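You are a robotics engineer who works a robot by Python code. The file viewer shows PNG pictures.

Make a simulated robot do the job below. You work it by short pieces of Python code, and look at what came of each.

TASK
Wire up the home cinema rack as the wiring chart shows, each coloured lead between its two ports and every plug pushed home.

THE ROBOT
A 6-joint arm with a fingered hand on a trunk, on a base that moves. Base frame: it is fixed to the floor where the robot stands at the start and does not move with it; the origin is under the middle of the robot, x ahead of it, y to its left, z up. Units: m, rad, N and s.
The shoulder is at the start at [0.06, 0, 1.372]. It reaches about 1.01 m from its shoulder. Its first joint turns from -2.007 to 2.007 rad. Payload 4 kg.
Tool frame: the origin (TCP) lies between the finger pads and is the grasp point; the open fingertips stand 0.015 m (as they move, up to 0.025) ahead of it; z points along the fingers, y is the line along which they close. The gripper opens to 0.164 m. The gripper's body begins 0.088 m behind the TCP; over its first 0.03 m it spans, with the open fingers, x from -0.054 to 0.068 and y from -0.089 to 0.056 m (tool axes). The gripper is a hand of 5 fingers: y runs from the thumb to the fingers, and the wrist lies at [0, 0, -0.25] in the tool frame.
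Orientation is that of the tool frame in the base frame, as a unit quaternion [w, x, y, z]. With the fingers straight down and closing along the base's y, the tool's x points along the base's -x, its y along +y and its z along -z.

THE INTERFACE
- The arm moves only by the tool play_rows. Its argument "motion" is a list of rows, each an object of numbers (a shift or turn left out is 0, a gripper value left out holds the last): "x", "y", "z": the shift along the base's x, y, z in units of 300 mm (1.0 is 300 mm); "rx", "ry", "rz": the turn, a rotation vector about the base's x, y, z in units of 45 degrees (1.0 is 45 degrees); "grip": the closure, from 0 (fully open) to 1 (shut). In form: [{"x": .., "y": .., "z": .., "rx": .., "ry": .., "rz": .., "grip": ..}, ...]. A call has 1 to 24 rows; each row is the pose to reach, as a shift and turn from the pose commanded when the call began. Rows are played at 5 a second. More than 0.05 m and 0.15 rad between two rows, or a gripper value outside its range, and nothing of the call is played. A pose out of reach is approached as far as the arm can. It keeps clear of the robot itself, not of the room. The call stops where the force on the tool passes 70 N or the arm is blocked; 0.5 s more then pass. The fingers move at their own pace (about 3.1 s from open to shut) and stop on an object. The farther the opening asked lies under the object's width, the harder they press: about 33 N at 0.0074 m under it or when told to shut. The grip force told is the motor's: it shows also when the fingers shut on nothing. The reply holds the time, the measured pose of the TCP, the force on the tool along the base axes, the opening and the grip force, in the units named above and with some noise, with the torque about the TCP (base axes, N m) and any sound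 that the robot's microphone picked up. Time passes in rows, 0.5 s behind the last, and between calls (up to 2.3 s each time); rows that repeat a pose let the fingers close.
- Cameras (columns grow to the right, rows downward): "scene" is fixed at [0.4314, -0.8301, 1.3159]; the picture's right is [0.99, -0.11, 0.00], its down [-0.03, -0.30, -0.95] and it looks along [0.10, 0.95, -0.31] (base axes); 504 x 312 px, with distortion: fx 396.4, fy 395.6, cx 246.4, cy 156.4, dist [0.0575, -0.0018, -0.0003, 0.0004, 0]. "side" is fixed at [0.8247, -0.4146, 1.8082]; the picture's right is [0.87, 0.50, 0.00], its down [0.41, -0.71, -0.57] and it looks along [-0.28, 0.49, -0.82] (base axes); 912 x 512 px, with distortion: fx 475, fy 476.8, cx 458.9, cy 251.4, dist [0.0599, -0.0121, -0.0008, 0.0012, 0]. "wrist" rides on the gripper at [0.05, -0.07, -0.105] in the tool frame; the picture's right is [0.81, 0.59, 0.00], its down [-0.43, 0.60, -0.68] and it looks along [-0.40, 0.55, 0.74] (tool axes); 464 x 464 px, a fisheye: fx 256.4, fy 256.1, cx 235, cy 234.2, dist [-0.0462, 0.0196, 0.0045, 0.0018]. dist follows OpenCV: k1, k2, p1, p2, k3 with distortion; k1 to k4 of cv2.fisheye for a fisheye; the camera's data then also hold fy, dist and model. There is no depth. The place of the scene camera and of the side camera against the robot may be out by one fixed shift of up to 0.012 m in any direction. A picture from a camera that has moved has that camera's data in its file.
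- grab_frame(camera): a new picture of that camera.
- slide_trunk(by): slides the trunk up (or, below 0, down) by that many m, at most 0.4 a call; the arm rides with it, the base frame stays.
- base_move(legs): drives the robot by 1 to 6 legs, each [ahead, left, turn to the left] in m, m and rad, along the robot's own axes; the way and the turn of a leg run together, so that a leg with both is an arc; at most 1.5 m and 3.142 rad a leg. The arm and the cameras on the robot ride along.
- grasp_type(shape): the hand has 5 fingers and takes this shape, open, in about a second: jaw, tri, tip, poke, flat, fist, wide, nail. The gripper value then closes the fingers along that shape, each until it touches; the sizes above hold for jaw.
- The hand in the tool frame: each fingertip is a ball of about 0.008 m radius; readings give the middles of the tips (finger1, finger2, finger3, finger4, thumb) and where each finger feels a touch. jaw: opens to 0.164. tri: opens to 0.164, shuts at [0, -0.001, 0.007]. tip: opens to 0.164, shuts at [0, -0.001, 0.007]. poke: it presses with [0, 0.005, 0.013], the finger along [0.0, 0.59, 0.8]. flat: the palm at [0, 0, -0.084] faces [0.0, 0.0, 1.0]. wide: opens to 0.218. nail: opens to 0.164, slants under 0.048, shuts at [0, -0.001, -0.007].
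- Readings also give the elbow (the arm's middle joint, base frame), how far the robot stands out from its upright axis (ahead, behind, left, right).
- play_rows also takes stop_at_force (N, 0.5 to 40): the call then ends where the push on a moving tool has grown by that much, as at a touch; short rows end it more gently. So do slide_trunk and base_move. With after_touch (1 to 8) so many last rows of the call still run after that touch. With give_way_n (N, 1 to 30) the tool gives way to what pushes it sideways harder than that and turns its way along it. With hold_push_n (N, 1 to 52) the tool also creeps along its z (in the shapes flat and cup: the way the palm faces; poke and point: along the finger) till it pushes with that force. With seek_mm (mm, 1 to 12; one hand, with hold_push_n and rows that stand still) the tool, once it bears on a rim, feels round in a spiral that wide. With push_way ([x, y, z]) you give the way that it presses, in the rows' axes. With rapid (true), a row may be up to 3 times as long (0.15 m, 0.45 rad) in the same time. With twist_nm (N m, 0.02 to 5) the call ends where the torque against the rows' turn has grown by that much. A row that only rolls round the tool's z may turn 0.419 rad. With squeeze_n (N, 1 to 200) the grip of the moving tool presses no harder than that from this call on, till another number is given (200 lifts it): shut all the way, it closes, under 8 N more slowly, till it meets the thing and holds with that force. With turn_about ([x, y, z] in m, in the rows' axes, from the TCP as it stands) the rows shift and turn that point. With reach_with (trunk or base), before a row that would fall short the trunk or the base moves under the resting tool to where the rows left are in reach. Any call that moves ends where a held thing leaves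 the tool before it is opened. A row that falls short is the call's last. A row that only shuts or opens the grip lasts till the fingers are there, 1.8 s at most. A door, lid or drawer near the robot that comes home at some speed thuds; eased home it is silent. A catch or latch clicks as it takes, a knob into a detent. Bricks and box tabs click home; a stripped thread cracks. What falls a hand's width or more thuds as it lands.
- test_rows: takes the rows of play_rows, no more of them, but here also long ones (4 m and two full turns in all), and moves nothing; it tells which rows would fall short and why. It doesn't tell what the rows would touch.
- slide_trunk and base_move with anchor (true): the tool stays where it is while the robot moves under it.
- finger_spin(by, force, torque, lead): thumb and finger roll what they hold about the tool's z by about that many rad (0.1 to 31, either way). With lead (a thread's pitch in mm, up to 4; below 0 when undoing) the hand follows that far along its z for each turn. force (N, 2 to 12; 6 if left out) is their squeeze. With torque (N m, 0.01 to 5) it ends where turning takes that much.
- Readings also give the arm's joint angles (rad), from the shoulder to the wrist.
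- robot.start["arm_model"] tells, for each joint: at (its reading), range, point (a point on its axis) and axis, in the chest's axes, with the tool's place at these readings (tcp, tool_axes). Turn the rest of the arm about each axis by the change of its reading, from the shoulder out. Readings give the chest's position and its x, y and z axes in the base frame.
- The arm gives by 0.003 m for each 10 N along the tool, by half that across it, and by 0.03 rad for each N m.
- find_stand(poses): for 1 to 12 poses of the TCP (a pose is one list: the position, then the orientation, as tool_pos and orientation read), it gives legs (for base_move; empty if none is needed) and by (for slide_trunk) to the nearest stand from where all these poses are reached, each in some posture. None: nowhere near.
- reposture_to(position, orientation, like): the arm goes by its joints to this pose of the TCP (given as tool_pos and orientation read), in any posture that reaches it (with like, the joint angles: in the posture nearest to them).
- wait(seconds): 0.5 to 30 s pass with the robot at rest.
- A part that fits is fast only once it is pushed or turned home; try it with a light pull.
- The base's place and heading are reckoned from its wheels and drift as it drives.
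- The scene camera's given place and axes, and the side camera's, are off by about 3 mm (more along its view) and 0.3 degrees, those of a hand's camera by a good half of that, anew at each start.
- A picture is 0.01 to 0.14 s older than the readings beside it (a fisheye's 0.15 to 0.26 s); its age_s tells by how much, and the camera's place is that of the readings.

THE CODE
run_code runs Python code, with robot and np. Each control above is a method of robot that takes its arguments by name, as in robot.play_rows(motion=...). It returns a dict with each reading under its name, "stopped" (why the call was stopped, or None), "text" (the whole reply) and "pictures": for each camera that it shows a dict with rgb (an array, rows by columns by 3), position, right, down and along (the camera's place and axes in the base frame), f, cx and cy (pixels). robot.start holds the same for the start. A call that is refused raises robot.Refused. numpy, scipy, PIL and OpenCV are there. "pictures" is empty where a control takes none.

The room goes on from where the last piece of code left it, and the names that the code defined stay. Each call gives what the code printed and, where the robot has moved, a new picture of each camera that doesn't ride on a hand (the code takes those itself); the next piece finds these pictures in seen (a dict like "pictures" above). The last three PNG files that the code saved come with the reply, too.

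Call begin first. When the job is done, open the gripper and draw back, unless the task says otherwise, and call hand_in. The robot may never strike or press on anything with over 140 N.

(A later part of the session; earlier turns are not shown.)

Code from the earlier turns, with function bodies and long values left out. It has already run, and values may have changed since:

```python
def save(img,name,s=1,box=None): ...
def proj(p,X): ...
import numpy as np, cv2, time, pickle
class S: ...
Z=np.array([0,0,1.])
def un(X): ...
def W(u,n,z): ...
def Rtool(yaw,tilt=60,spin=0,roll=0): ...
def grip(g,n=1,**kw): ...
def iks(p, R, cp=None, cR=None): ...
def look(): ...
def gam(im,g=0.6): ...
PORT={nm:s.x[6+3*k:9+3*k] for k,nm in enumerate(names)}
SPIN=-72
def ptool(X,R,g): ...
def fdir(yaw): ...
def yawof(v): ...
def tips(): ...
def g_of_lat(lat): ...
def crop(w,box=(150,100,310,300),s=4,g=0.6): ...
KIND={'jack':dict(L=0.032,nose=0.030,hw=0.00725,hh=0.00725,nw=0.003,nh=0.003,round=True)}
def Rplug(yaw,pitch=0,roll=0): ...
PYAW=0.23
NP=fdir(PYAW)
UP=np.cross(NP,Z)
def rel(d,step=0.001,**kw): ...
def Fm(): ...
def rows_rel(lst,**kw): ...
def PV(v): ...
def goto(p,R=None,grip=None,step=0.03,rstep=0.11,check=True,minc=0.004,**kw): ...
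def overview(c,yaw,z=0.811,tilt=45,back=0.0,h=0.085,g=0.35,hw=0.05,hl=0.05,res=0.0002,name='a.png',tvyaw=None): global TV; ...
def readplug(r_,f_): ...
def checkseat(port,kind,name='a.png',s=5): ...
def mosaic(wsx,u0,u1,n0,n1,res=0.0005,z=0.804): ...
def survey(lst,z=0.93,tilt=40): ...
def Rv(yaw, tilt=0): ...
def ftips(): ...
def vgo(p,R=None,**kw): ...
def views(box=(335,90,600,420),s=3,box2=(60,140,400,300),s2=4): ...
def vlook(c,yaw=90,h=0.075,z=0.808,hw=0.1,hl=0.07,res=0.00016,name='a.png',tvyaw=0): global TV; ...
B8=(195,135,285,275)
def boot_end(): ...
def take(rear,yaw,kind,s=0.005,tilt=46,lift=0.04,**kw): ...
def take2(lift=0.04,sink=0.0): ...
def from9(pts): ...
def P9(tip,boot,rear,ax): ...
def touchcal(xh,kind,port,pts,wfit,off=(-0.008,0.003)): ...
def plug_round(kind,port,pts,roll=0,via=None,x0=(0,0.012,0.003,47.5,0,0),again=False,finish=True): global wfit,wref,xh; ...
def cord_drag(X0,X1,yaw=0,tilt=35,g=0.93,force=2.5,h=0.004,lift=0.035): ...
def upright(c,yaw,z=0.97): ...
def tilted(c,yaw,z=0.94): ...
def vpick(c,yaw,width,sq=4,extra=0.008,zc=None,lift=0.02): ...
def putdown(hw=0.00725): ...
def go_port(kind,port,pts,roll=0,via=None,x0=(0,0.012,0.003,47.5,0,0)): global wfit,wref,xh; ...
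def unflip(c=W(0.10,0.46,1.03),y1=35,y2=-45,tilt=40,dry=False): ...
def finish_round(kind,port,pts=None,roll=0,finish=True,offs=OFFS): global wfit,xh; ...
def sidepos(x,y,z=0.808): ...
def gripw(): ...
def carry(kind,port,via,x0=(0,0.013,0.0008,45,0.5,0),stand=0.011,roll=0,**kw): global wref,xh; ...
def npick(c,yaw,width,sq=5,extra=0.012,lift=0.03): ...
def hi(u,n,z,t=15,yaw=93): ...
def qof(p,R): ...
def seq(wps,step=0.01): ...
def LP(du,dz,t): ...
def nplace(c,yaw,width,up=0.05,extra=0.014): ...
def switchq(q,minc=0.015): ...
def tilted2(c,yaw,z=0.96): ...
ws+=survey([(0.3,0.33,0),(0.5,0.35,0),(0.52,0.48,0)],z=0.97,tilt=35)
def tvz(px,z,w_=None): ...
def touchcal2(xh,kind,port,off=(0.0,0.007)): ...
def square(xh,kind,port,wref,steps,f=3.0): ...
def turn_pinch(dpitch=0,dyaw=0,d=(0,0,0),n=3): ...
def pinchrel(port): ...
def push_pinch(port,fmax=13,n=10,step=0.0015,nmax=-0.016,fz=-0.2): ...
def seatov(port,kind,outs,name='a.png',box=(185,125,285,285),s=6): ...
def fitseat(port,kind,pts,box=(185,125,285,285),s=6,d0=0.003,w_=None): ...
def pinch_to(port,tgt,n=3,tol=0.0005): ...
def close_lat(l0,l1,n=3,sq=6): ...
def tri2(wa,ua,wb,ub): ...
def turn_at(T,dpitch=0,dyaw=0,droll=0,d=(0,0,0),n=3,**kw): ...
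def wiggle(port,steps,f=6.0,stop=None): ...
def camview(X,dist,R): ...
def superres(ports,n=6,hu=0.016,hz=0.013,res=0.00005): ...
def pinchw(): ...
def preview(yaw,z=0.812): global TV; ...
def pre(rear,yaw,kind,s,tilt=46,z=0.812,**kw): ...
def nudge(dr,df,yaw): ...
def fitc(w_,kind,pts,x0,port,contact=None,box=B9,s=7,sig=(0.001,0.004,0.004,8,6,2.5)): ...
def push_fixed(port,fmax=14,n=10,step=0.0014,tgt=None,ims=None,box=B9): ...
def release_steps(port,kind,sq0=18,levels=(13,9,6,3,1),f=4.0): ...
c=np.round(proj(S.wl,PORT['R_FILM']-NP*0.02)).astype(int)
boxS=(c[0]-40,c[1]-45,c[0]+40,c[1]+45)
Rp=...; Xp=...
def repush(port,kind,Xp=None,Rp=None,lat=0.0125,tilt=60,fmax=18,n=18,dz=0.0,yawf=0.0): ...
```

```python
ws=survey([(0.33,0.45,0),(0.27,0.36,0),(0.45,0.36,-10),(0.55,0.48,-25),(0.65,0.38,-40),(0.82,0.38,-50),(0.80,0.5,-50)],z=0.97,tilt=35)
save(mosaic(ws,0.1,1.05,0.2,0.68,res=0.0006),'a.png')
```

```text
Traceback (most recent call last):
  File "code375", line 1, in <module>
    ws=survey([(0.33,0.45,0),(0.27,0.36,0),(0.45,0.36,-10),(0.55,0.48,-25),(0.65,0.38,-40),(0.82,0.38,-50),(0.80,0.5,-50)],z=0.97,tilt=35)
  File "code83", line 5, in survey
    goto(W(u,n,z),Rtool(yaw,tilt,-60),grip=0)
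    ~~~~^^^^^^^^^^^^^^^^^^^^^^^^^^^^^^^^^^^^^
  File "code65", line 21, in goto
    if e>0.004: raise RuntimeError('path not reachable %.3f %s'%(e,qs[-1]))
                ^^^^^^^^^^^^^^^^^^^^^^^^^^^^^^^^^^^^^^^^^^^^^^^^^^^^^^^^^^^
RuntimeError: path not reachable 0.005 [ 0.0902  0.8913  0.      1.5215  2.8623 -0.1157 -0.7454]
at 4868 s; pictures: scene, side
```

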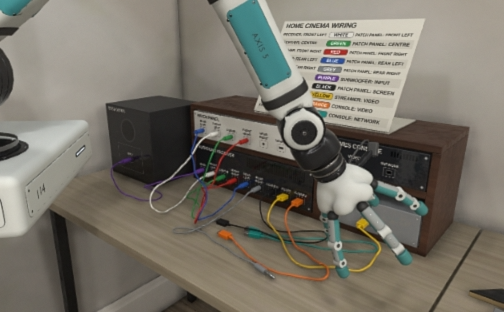

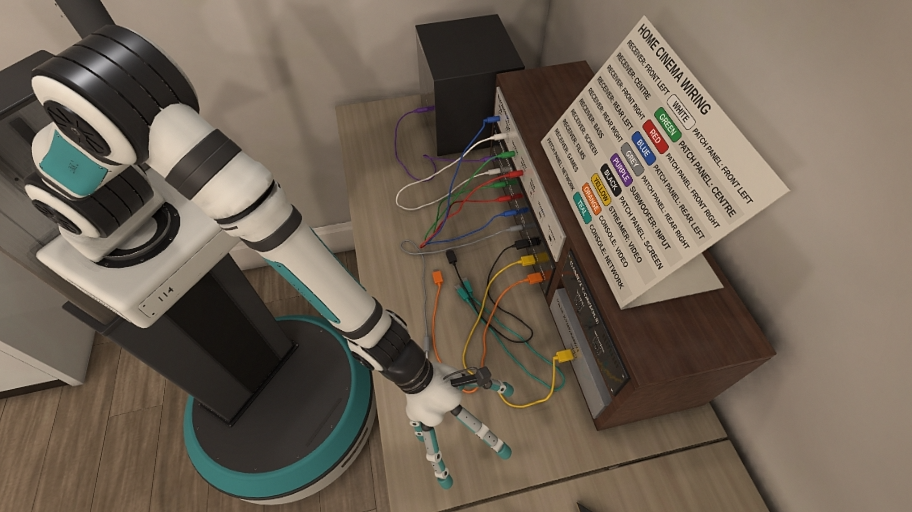

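```python
ws=[look()]
for u,n,y,t in [(0.68,0.38,-55,50),(0.80,0.42,-60,55),(0.55,0.48,-25,48),(0.45,0.38,-10,42),(0.33,0.46,0,38),(0.27,0.37,0,38)]:
    try: ws+=survey([(u,n,y)],z=0.96,tilt=t)
    except RuntimeError as e: print(u,n,e)
save(mosaic(ws,0.1,1.05,0.2,0.68,res=0.0006),'a.png');save(gam(ws[2]['rgb'],0.7),'b.png',2)
```

```text
at 4881 s; pictures: scene, side, a.png, b.png
```

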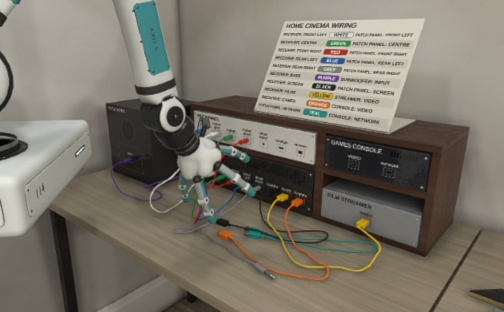

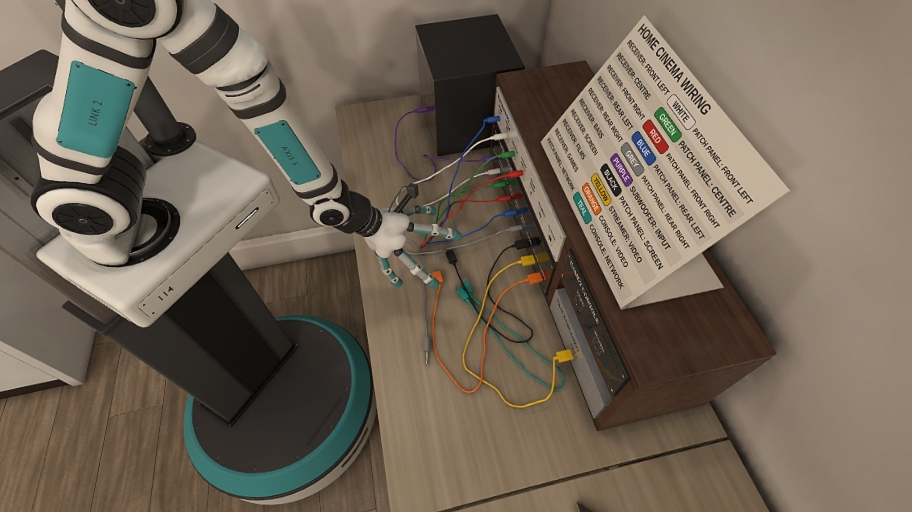

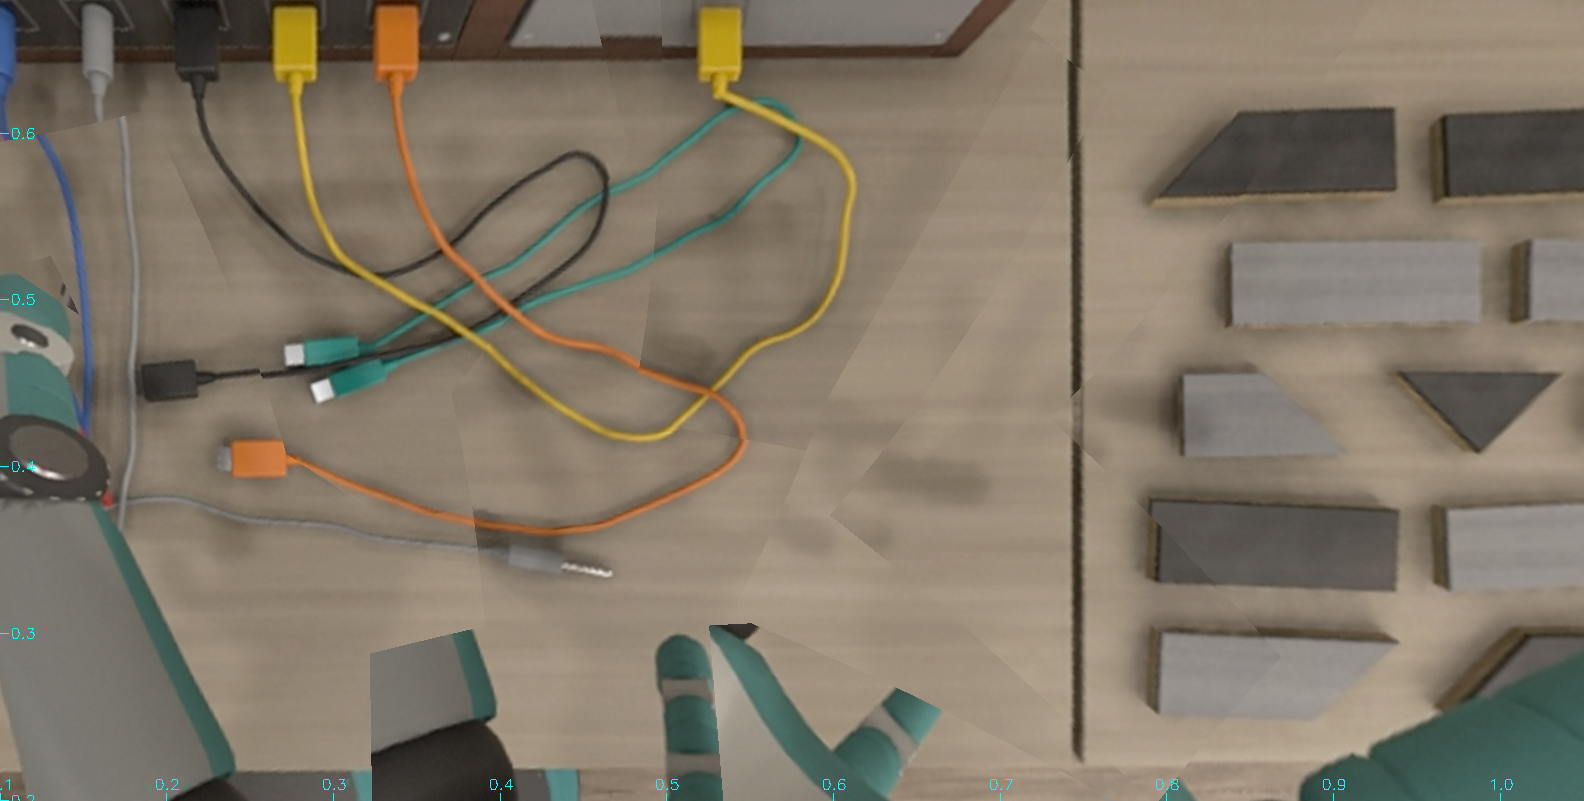

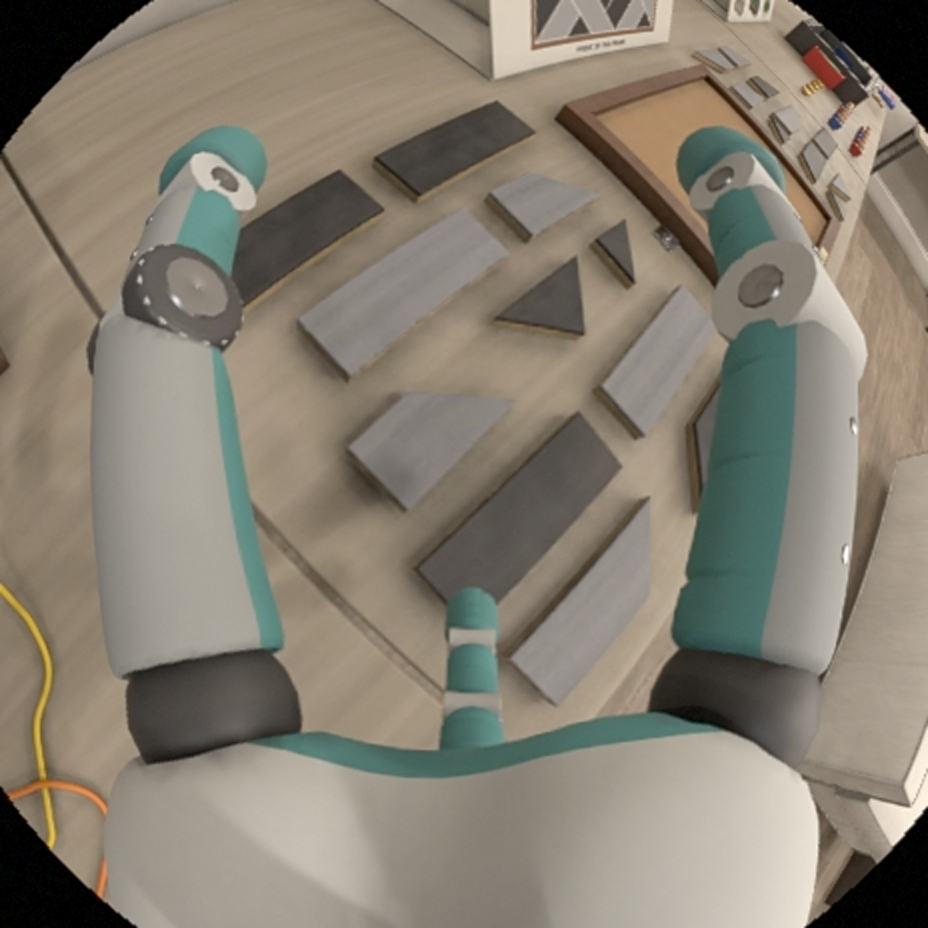

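```python
for u,n,z,y in [(0.215,0.45,0.812,90),(0.24,0.33,0.88,115),(0.2,0.25,0.9,120),(0.05,0.25,0.88,100),(-0.07,0.27,0.82,90),(0.255,0.405,0.812,90)]:
    print((u,n,y),[np.round(q,2).tolist() for q in iks(W(u,n,z),Rtool(y,44,SPIN))])
print(S.q)
```

```text
(0.215, 0.45, 90) [[-0.52, 1.26, 0.0, 1.39, 0.96, 0.98, -0.67], [-0.52, 1.26, 0.0, 1.39, -2.19, -0.98, 2.47]]
(0.24, 0.33, 115) [[-0.49, 1.02, 0.0, 1.68, 0.64, 1.09, -0.88], [-0.49, 1.02, 0.0, 1.68, -2.5, -1.09, 2.26]]
(0.2, 0.25, 120) [[-0.55, 0.88, 0.0, 1.96, 0.67, 0.99, -0.99], [-0.55, 0.88, 0.0, 1.96, -2.47, -0.99, 2.15]]
(0.05, 0.25, 100) [[-0.85, 0.87, 0.0, 2.13, 1.35, 0.79, -1.07], [-0.85, 0.87, 0.0, 2.13, -1.79, -0.79, 2.07]]
(-0.07, 0.27, 90) [[-1.14, 1.06, 0.0, 1.98, 1.85, 0.73, -1.11], [-1.14, 1.06, 0.0, 1.98, -1.29, -0.73, 2.03]]
(0.255, 0.405, 90) [[-0.43, 1.21, 0.0, 1.52, 0.93, 0.96, -0.78], [-0.43, 1.21, 0.0, 1.52, -2.21, -0.96, 2.36]]
[-0.716  0.504  0.     2.433 -0.045 -0.459  2.108]
at 4881 s; pictures: none, as the robot has not moved
```

```python
grip(0.45,2,squeeze_n=6);goto(W(0.30,0.42,0.95),Rtool(60,44,SPIN),step=0.02)
w=overview(W(0.222,0.452,0),92,z=0.812,tilt=44,g=0.45,hw=0.07,hl=0.07,res=0.00015);print(S.q)
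```

```text
[-0.506  1.11   0.     1.438 -2.272 -1.063  2.546]
at 4888 s; pictures: scene, side, a.png
```

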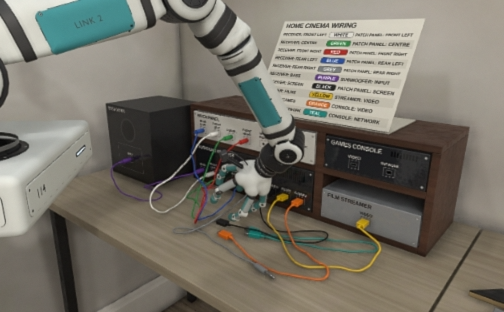

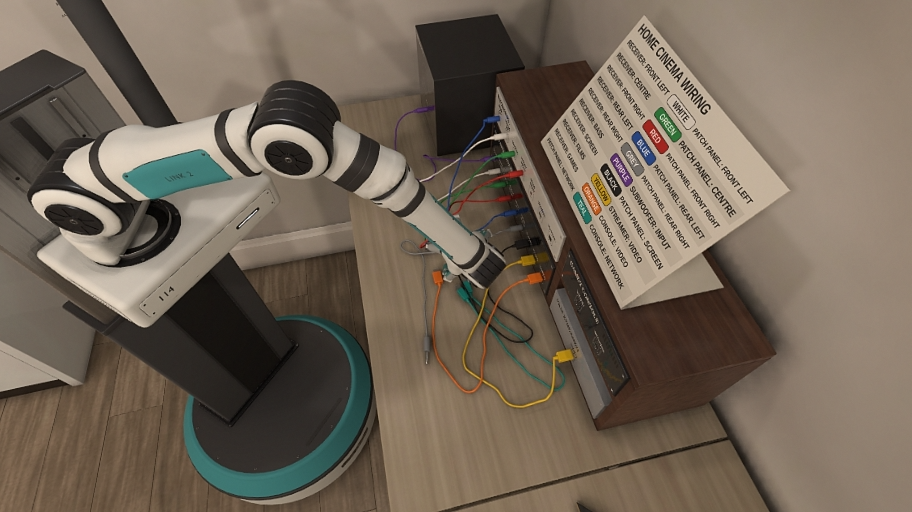

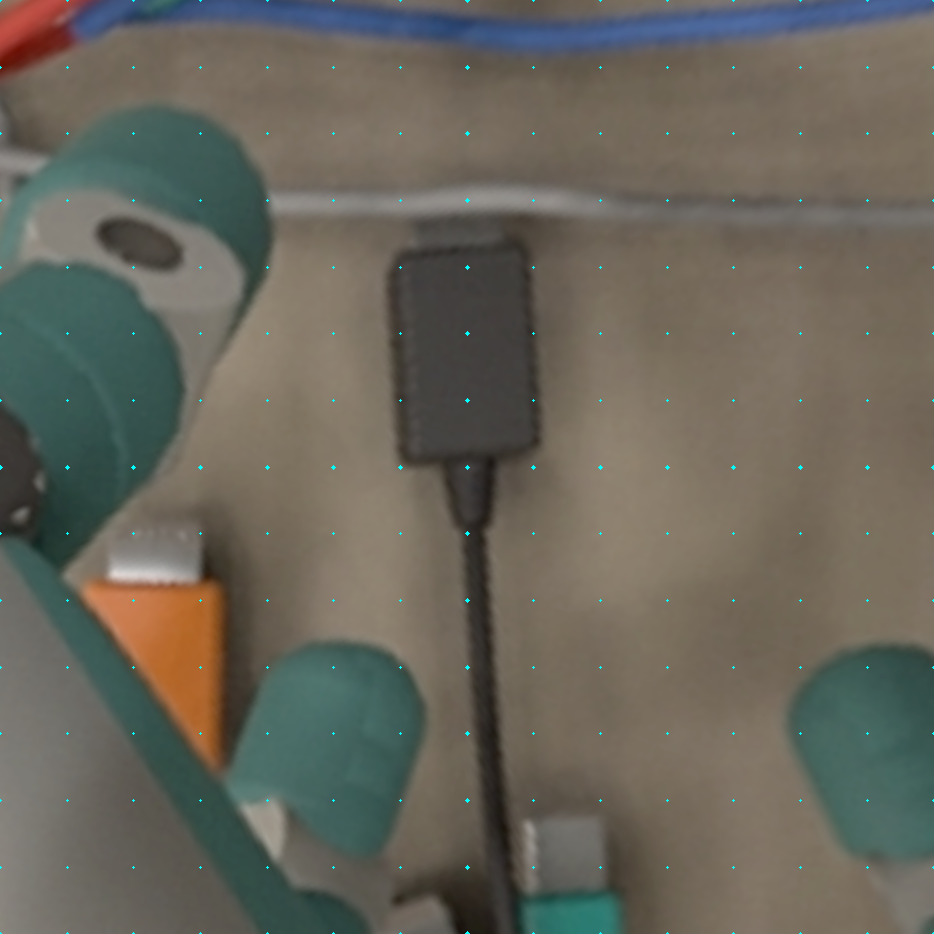

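```python
rear,yaw=readplug((472,456),(460,245))
ok=take(rear,yaw,'hdmi',s=0.010,tilt=44,lift=0.014);print(ok,gripw())
if ok and gripw()>0.028:
    rel(-fdir(yaw)*0.02+Z*0.01,step=0.005);rel(Z*0.04,step=0.01);look();tips();views(box=(335,150,600,480))
```

```text
rear [0.2204 0.4527 0.812 ] yaw 95.3 len 31.7
clr 0.1169 margin 0.39
touch err [2.3 0.1 1. ] False
 t 4901.4 tips [[-1, -28, 8], [26, -9, 6], [18, 24, 7], [-17, 24, 7], [-27, -10, 7]] op 0.0391 gf 0.0 touch [None, None, [14, 28, 11], [-13, 27, 9], None]
[-1.2 -0.5  2.5]
 t 4908.5 tips [[0, -18, 4], [17, -6, 3], [17, 17, 4], [-16, 17, 3], [-19, -6, 4]] op 0.0354 gf 6.4 touch [None, None, [10, 16, 5], [-10, 16, 4], None]
[-0.2 -0.2 -0.4]
 t 4917.0 tips [[0, -15, 1], [14, -4, 1], [17, 14, 3], [-16, 13, 3], [-17, -5, 3]] op 0.0355 gf 8.4 touch [None, None, [10, 14, 2], [-11, 15, 2], None]
True 0.03321761580848331
 t 4921.4 tips [[0, -15, 1], [14, -4, 1], [17, 14, 3], [-16, 13, 3], [-17, -5, 3]] op 0.0354 gf 9.3 touch [None, None, [9, 14, 2], [-11, 15, 2], None]
at 4922 s; pictures: scene, side, a.png, b.png, c.png
```

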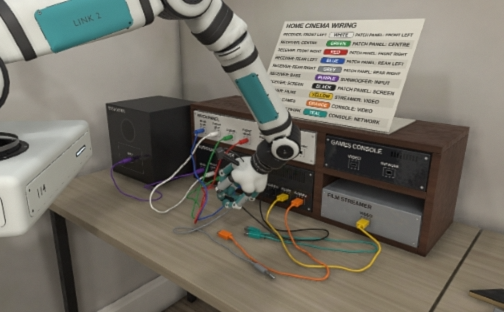

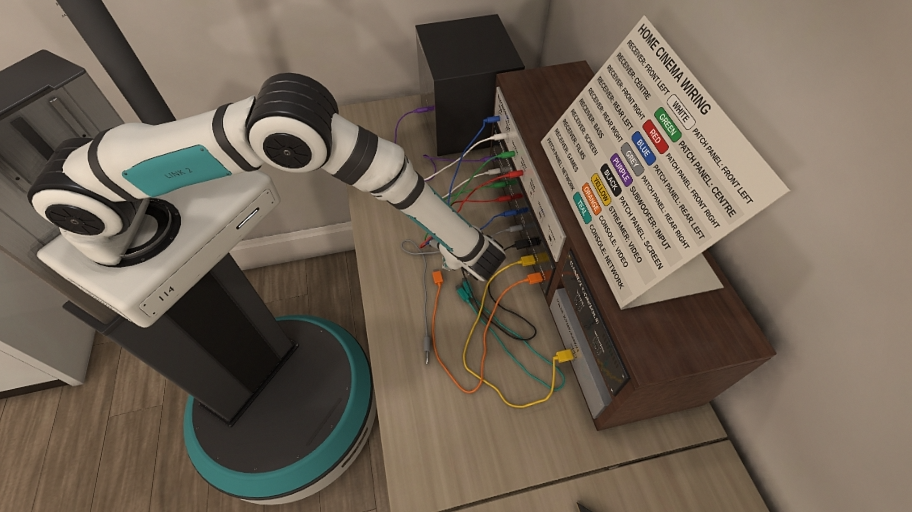

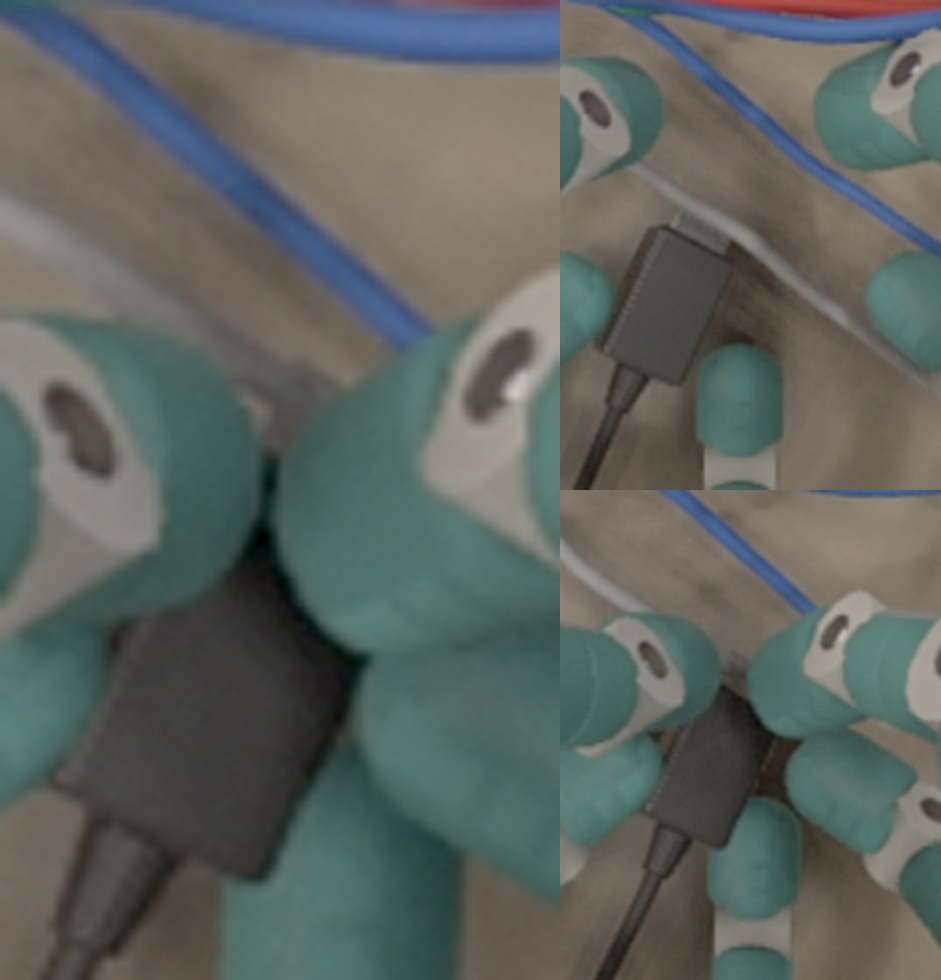

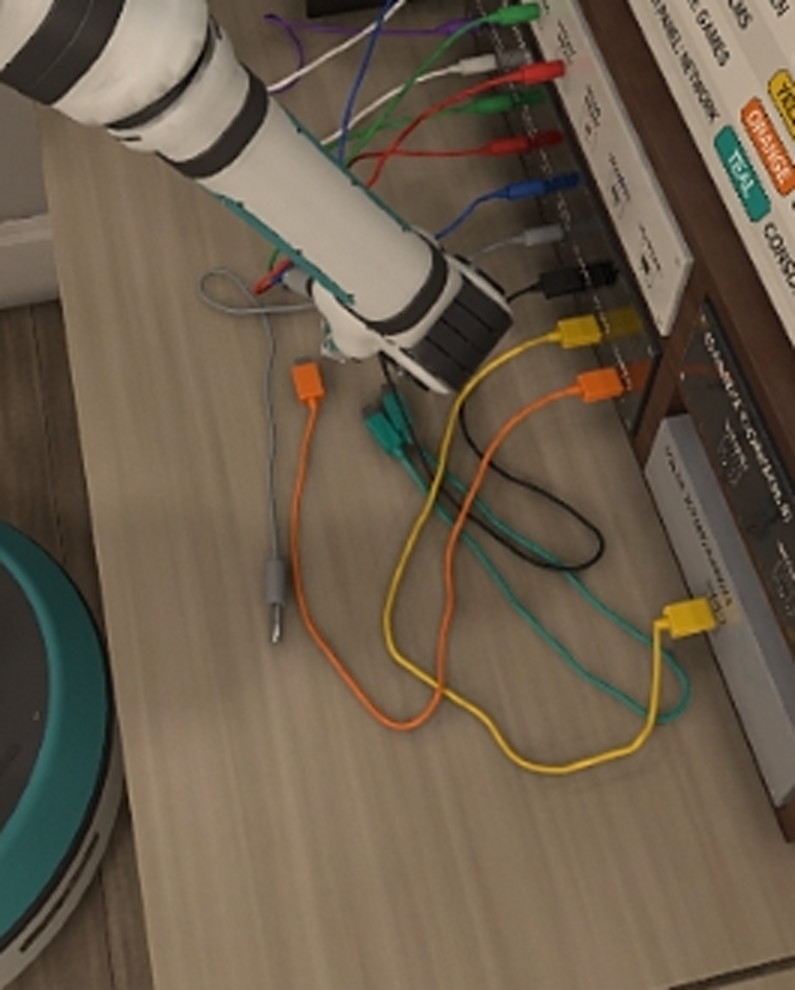

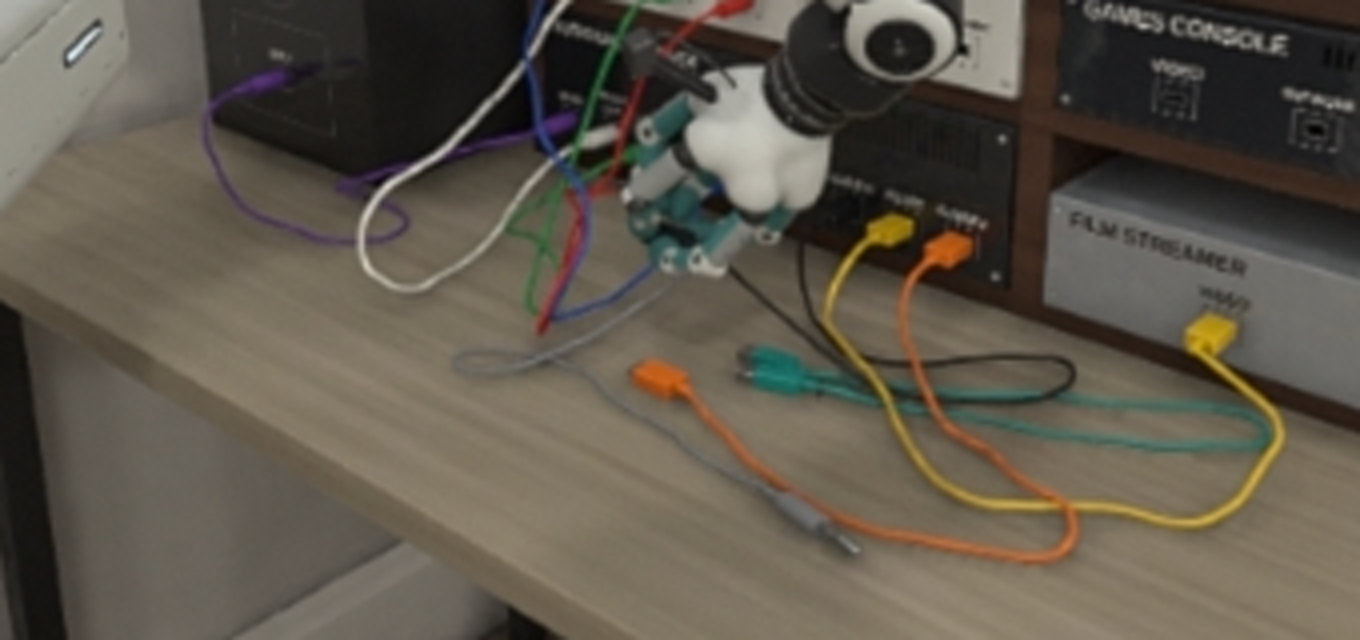

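```python
for u,n,z,y in [(0.26,0.36,0.91,110),(0.22,0.26,0.93,125),(0.12,0.21,0.94,120)]:
    goto(W(u,n,z),Rtool(y,44,SPIN),step=0.012,rstep=0.07);look();print(np.round(Fm(),1),gripw())
views(box=(335,150,600,480))
```

```text
[ 0.4  0.  -0.1] 0.03321761580848331
[-0.3 -0.   0. ] 0.03321761580848331
[-0.   0.  -0.6] 0.03321761580848331
at 4934 s; pictures: scene, side, b.png, c.png
```

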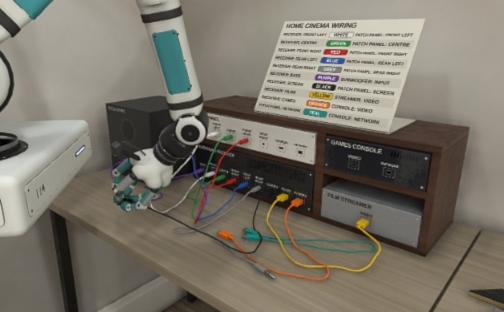

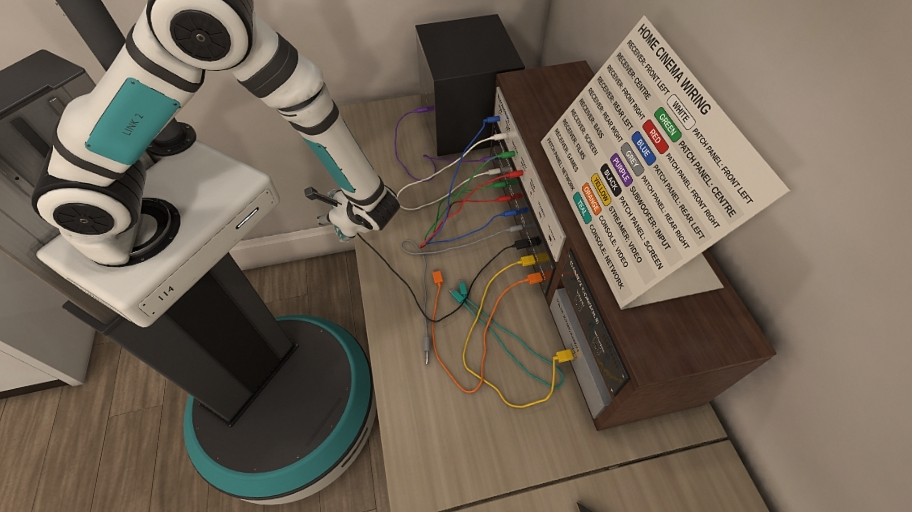

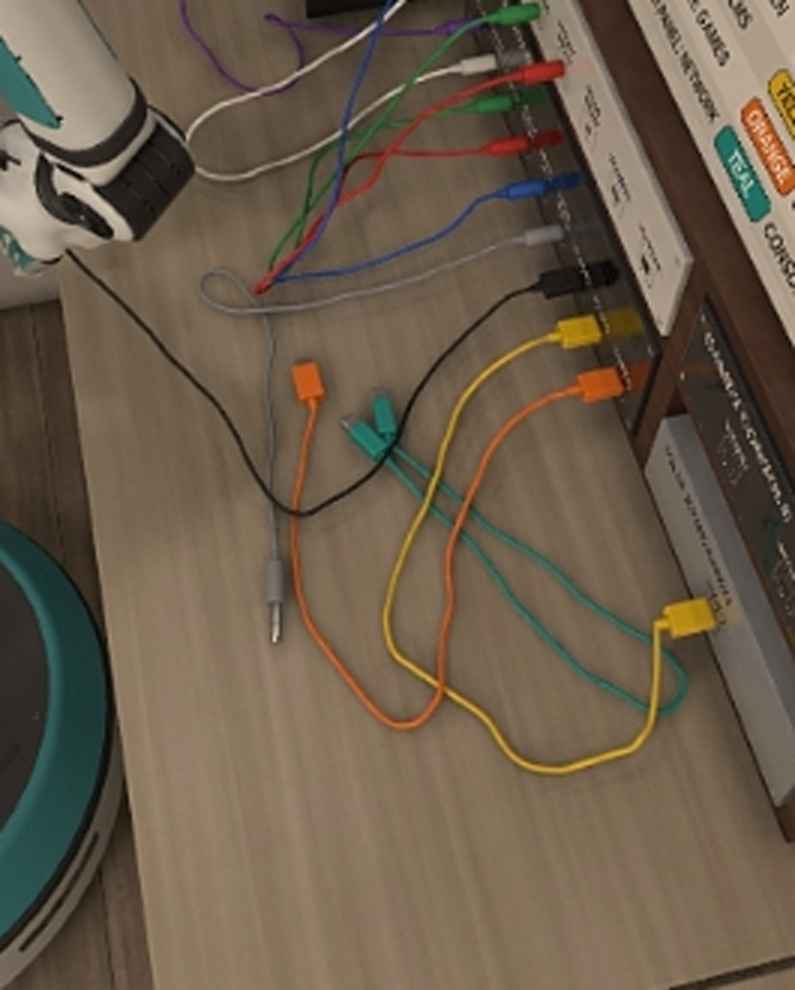

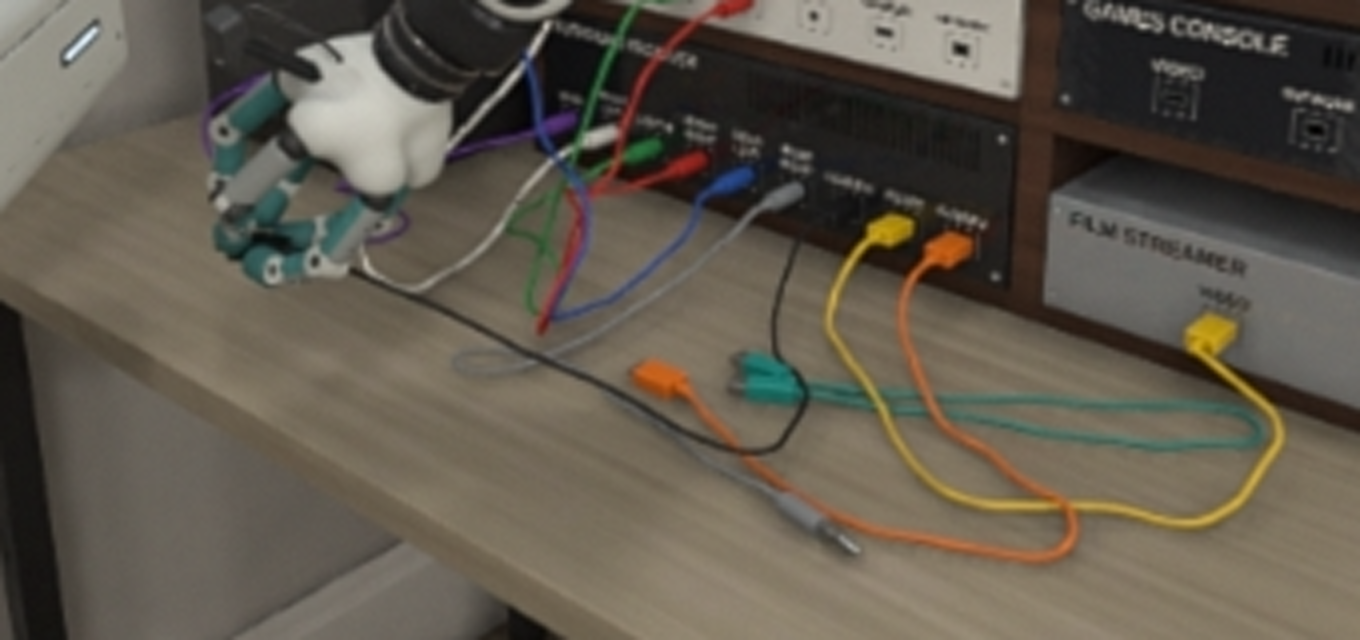

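```python
for u,n,z,y in [(0.08,0.17,1.03,125),(0.0,0.18,1.0,120),(-0.07,0.22,0.92,112)]:
    goto(W(u,n,z),Rtool(y,44,SPIN),step=0.012,rstep=0.07);look();print(np.round(Fm(),1),gripw())
views(box=(335,150,600,480))
```

```text
[ 0.4 -0.3 -0.2] 0.03321761580848331
[ 0.2 -0.3 -0. ] 0.03143596666240756
[-0.  -0.1 -0.3] 0.03143596666240756
at 4947 s; pictures: scene, side, b.png, c.png
```

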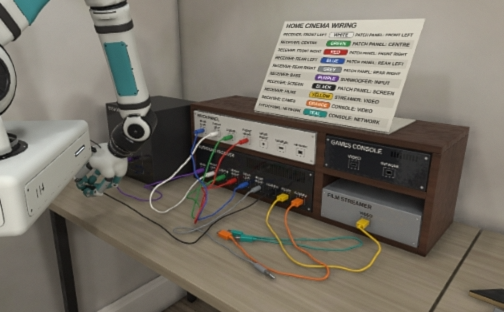

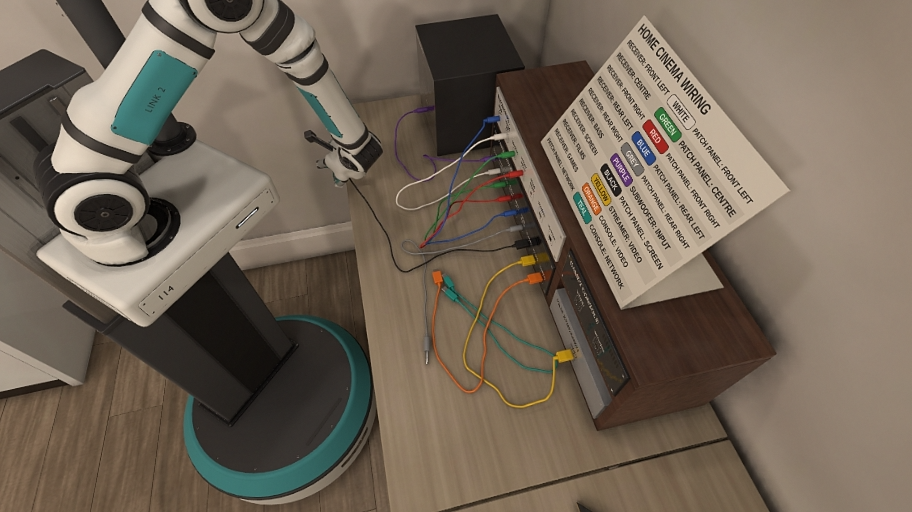

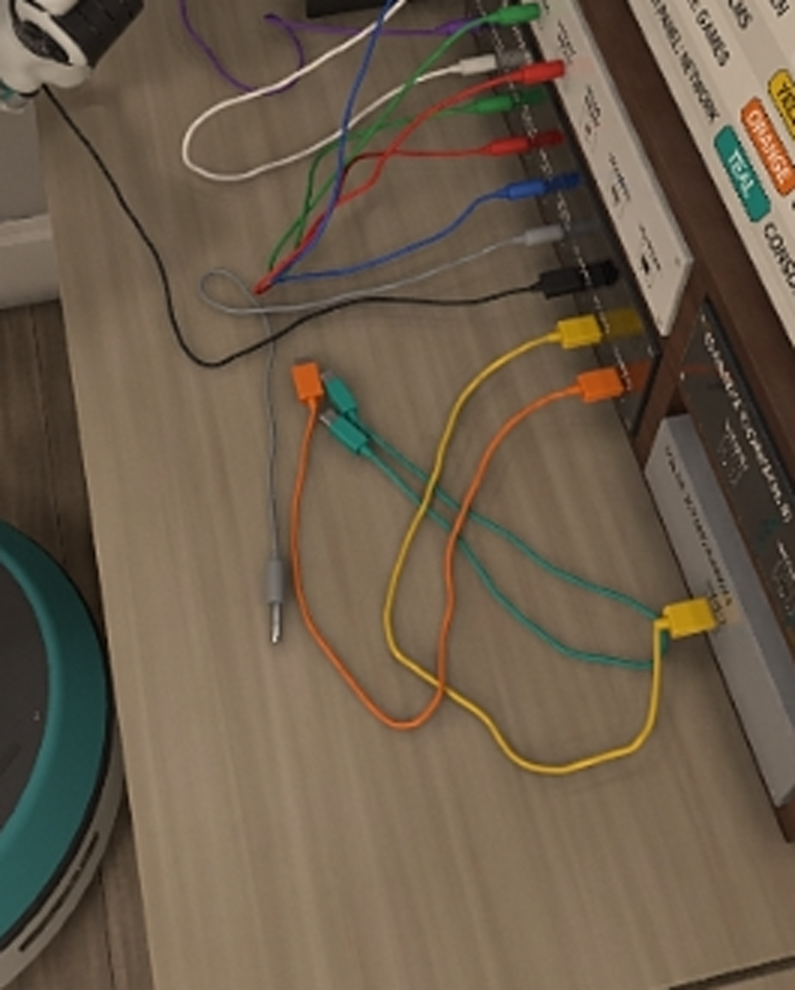

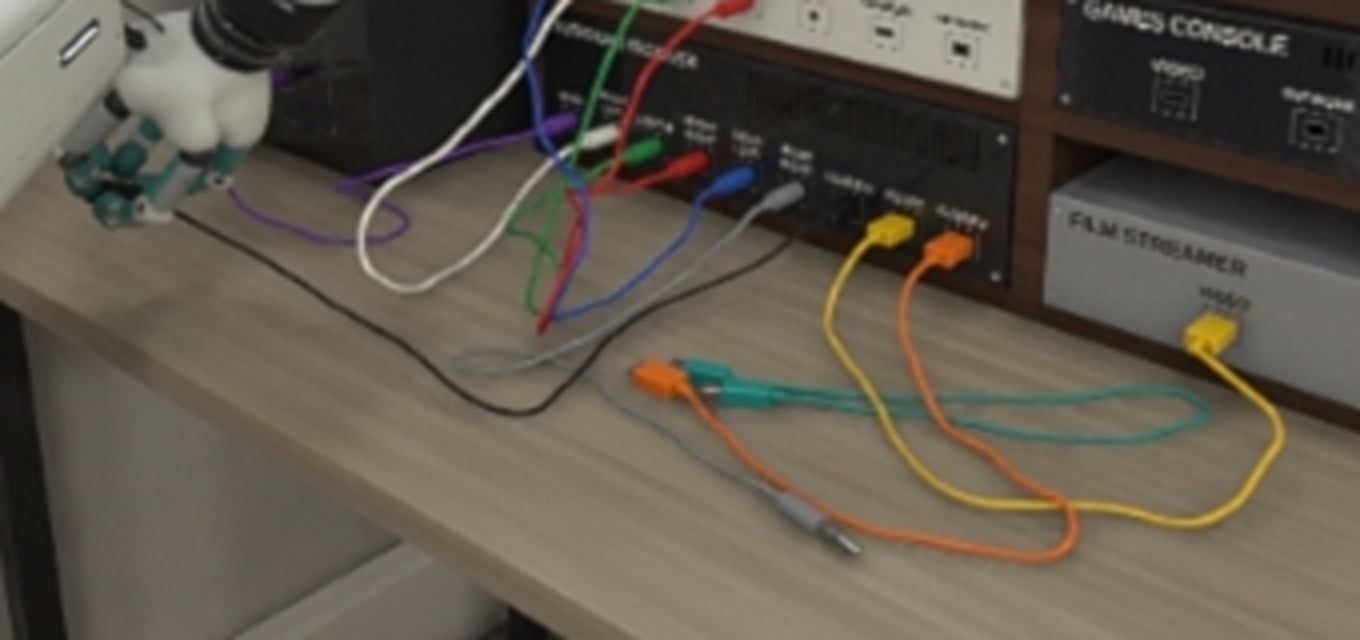

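```python
goto(W(-0.075,0.272,0.85),Rtool(98,44,SPIN),step=0.012,rstep=0.07);putdown(0.010)
save(crop(look(),(130,60,340,330),3,0.6),'a.png')
goto(W(-0.02,0.25,0.95),Rtool(90,44,SPIN),step=0.02);goto(W(0.25,0.28,0.97),Rtool(80,40,SPIN),step=0.025)
upright(W(0.33,0.36,0),115,z=0.98);print(S.q)
w=vlook(W(0.30,0.395,0),yaw=118,h=0.075,hw=0.1,hl=0.08,res=0.0002,name='b.png')
```

```text
[-0.602  0.524  0.     2.026 -0.002  0.583 -0.586]
at 4977 s; pictures: scene, side, a.png, b.png
```

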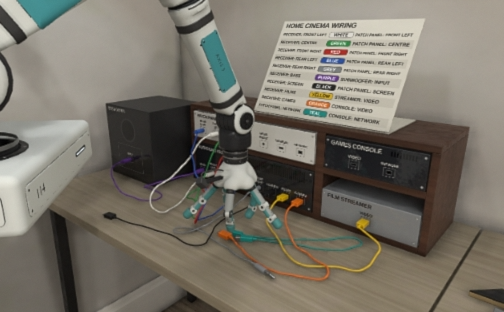

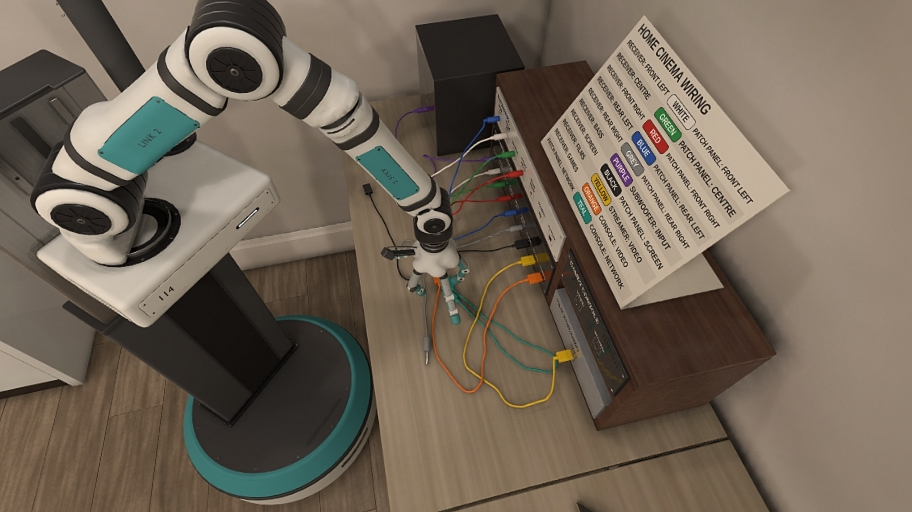

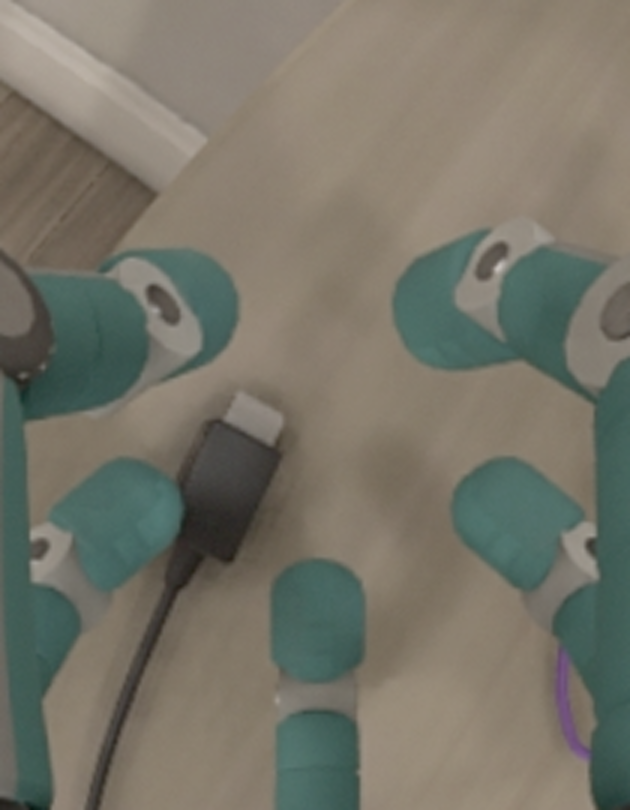

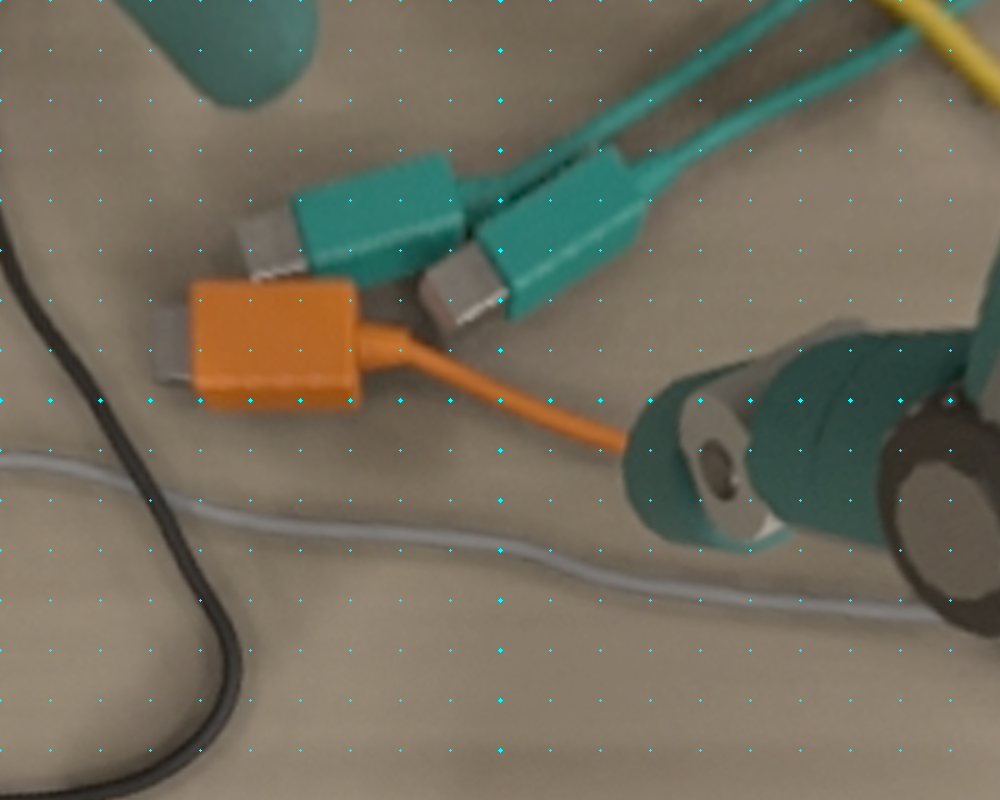

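```python
rear=tvz((629,173),0.814);fr=tvz((495,255),0.814);yaw=yawof(fr-rear);c=(rear+fr)/2-fdir(yaw)*0.001;print(un(c),yaw,np.linalg.norm(fr-rear))
print('w',np.linalg.norm(tvz((478,228),0.814)-tvz((512,283),0.814)))
vgo(S.p+Z*0.05,Rv(yaw-180),rstep=0.14);print(S.q)
npick(c,yaw-180,0.014,extra=0.009,lift=0.02)
grip(1.0,2,squeeze_n=7);look();ftips()
```

```text
[0.3125 0.4285 0.814 ] 121.46414363086579 0.030334768524839573
w 0.012485564755168465
[-0.672  0.707  0.     1.887  0.007  0.552  2.505]
nail [[113, -37, -11], [11, 16, -8], [-12, 16, -7], [-113, -37, -11], [0, -18, -7]] 0.022 0.1 None
down err [-0.8  2.   0. ] [ 0.1 -0.   3. ]
nail [[100, -34, 0], [8, 13, -7], [-8, 12, -7], [-101, -32, -3], [-1, -17, -8]] 0.0145 5.1 [[0.1003, -0.033, 0.0051], [0.0079, 0.005, -0.0039], [-0.0083, 0.0065, -0.0052], [-0.1009, -0.0331, 0.0045], [0.0, -0.0097, -0.0075]]
[-0.3  1.8  3.4] [-0.4  0.5  5.1]
nail [[94, -31, 3], [8, 13, -7], [-8, 12, -7], [-93, -30, 3], [-1, -17, -8]] 0.0145 5.3 [None, [0.0075, 0.0053, -0.0046], [-0.0079, 0.0068, -0.0062], None, [-0.0003, -0.0104, -0.0071]]
nail [[90, -29, 5], [8, 13, -7], [-8, 12, -7], [-90, -29, 4], [0, -15, -9]] 0.0141 6.8 [None, [0.0093, 0.0049, -0.0027], [-0.0077, 0.0055, -0.0051], None, [0.0013, -0.01, -0.0075]]
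at 5003 s; pictures: scene, side, a.png
```

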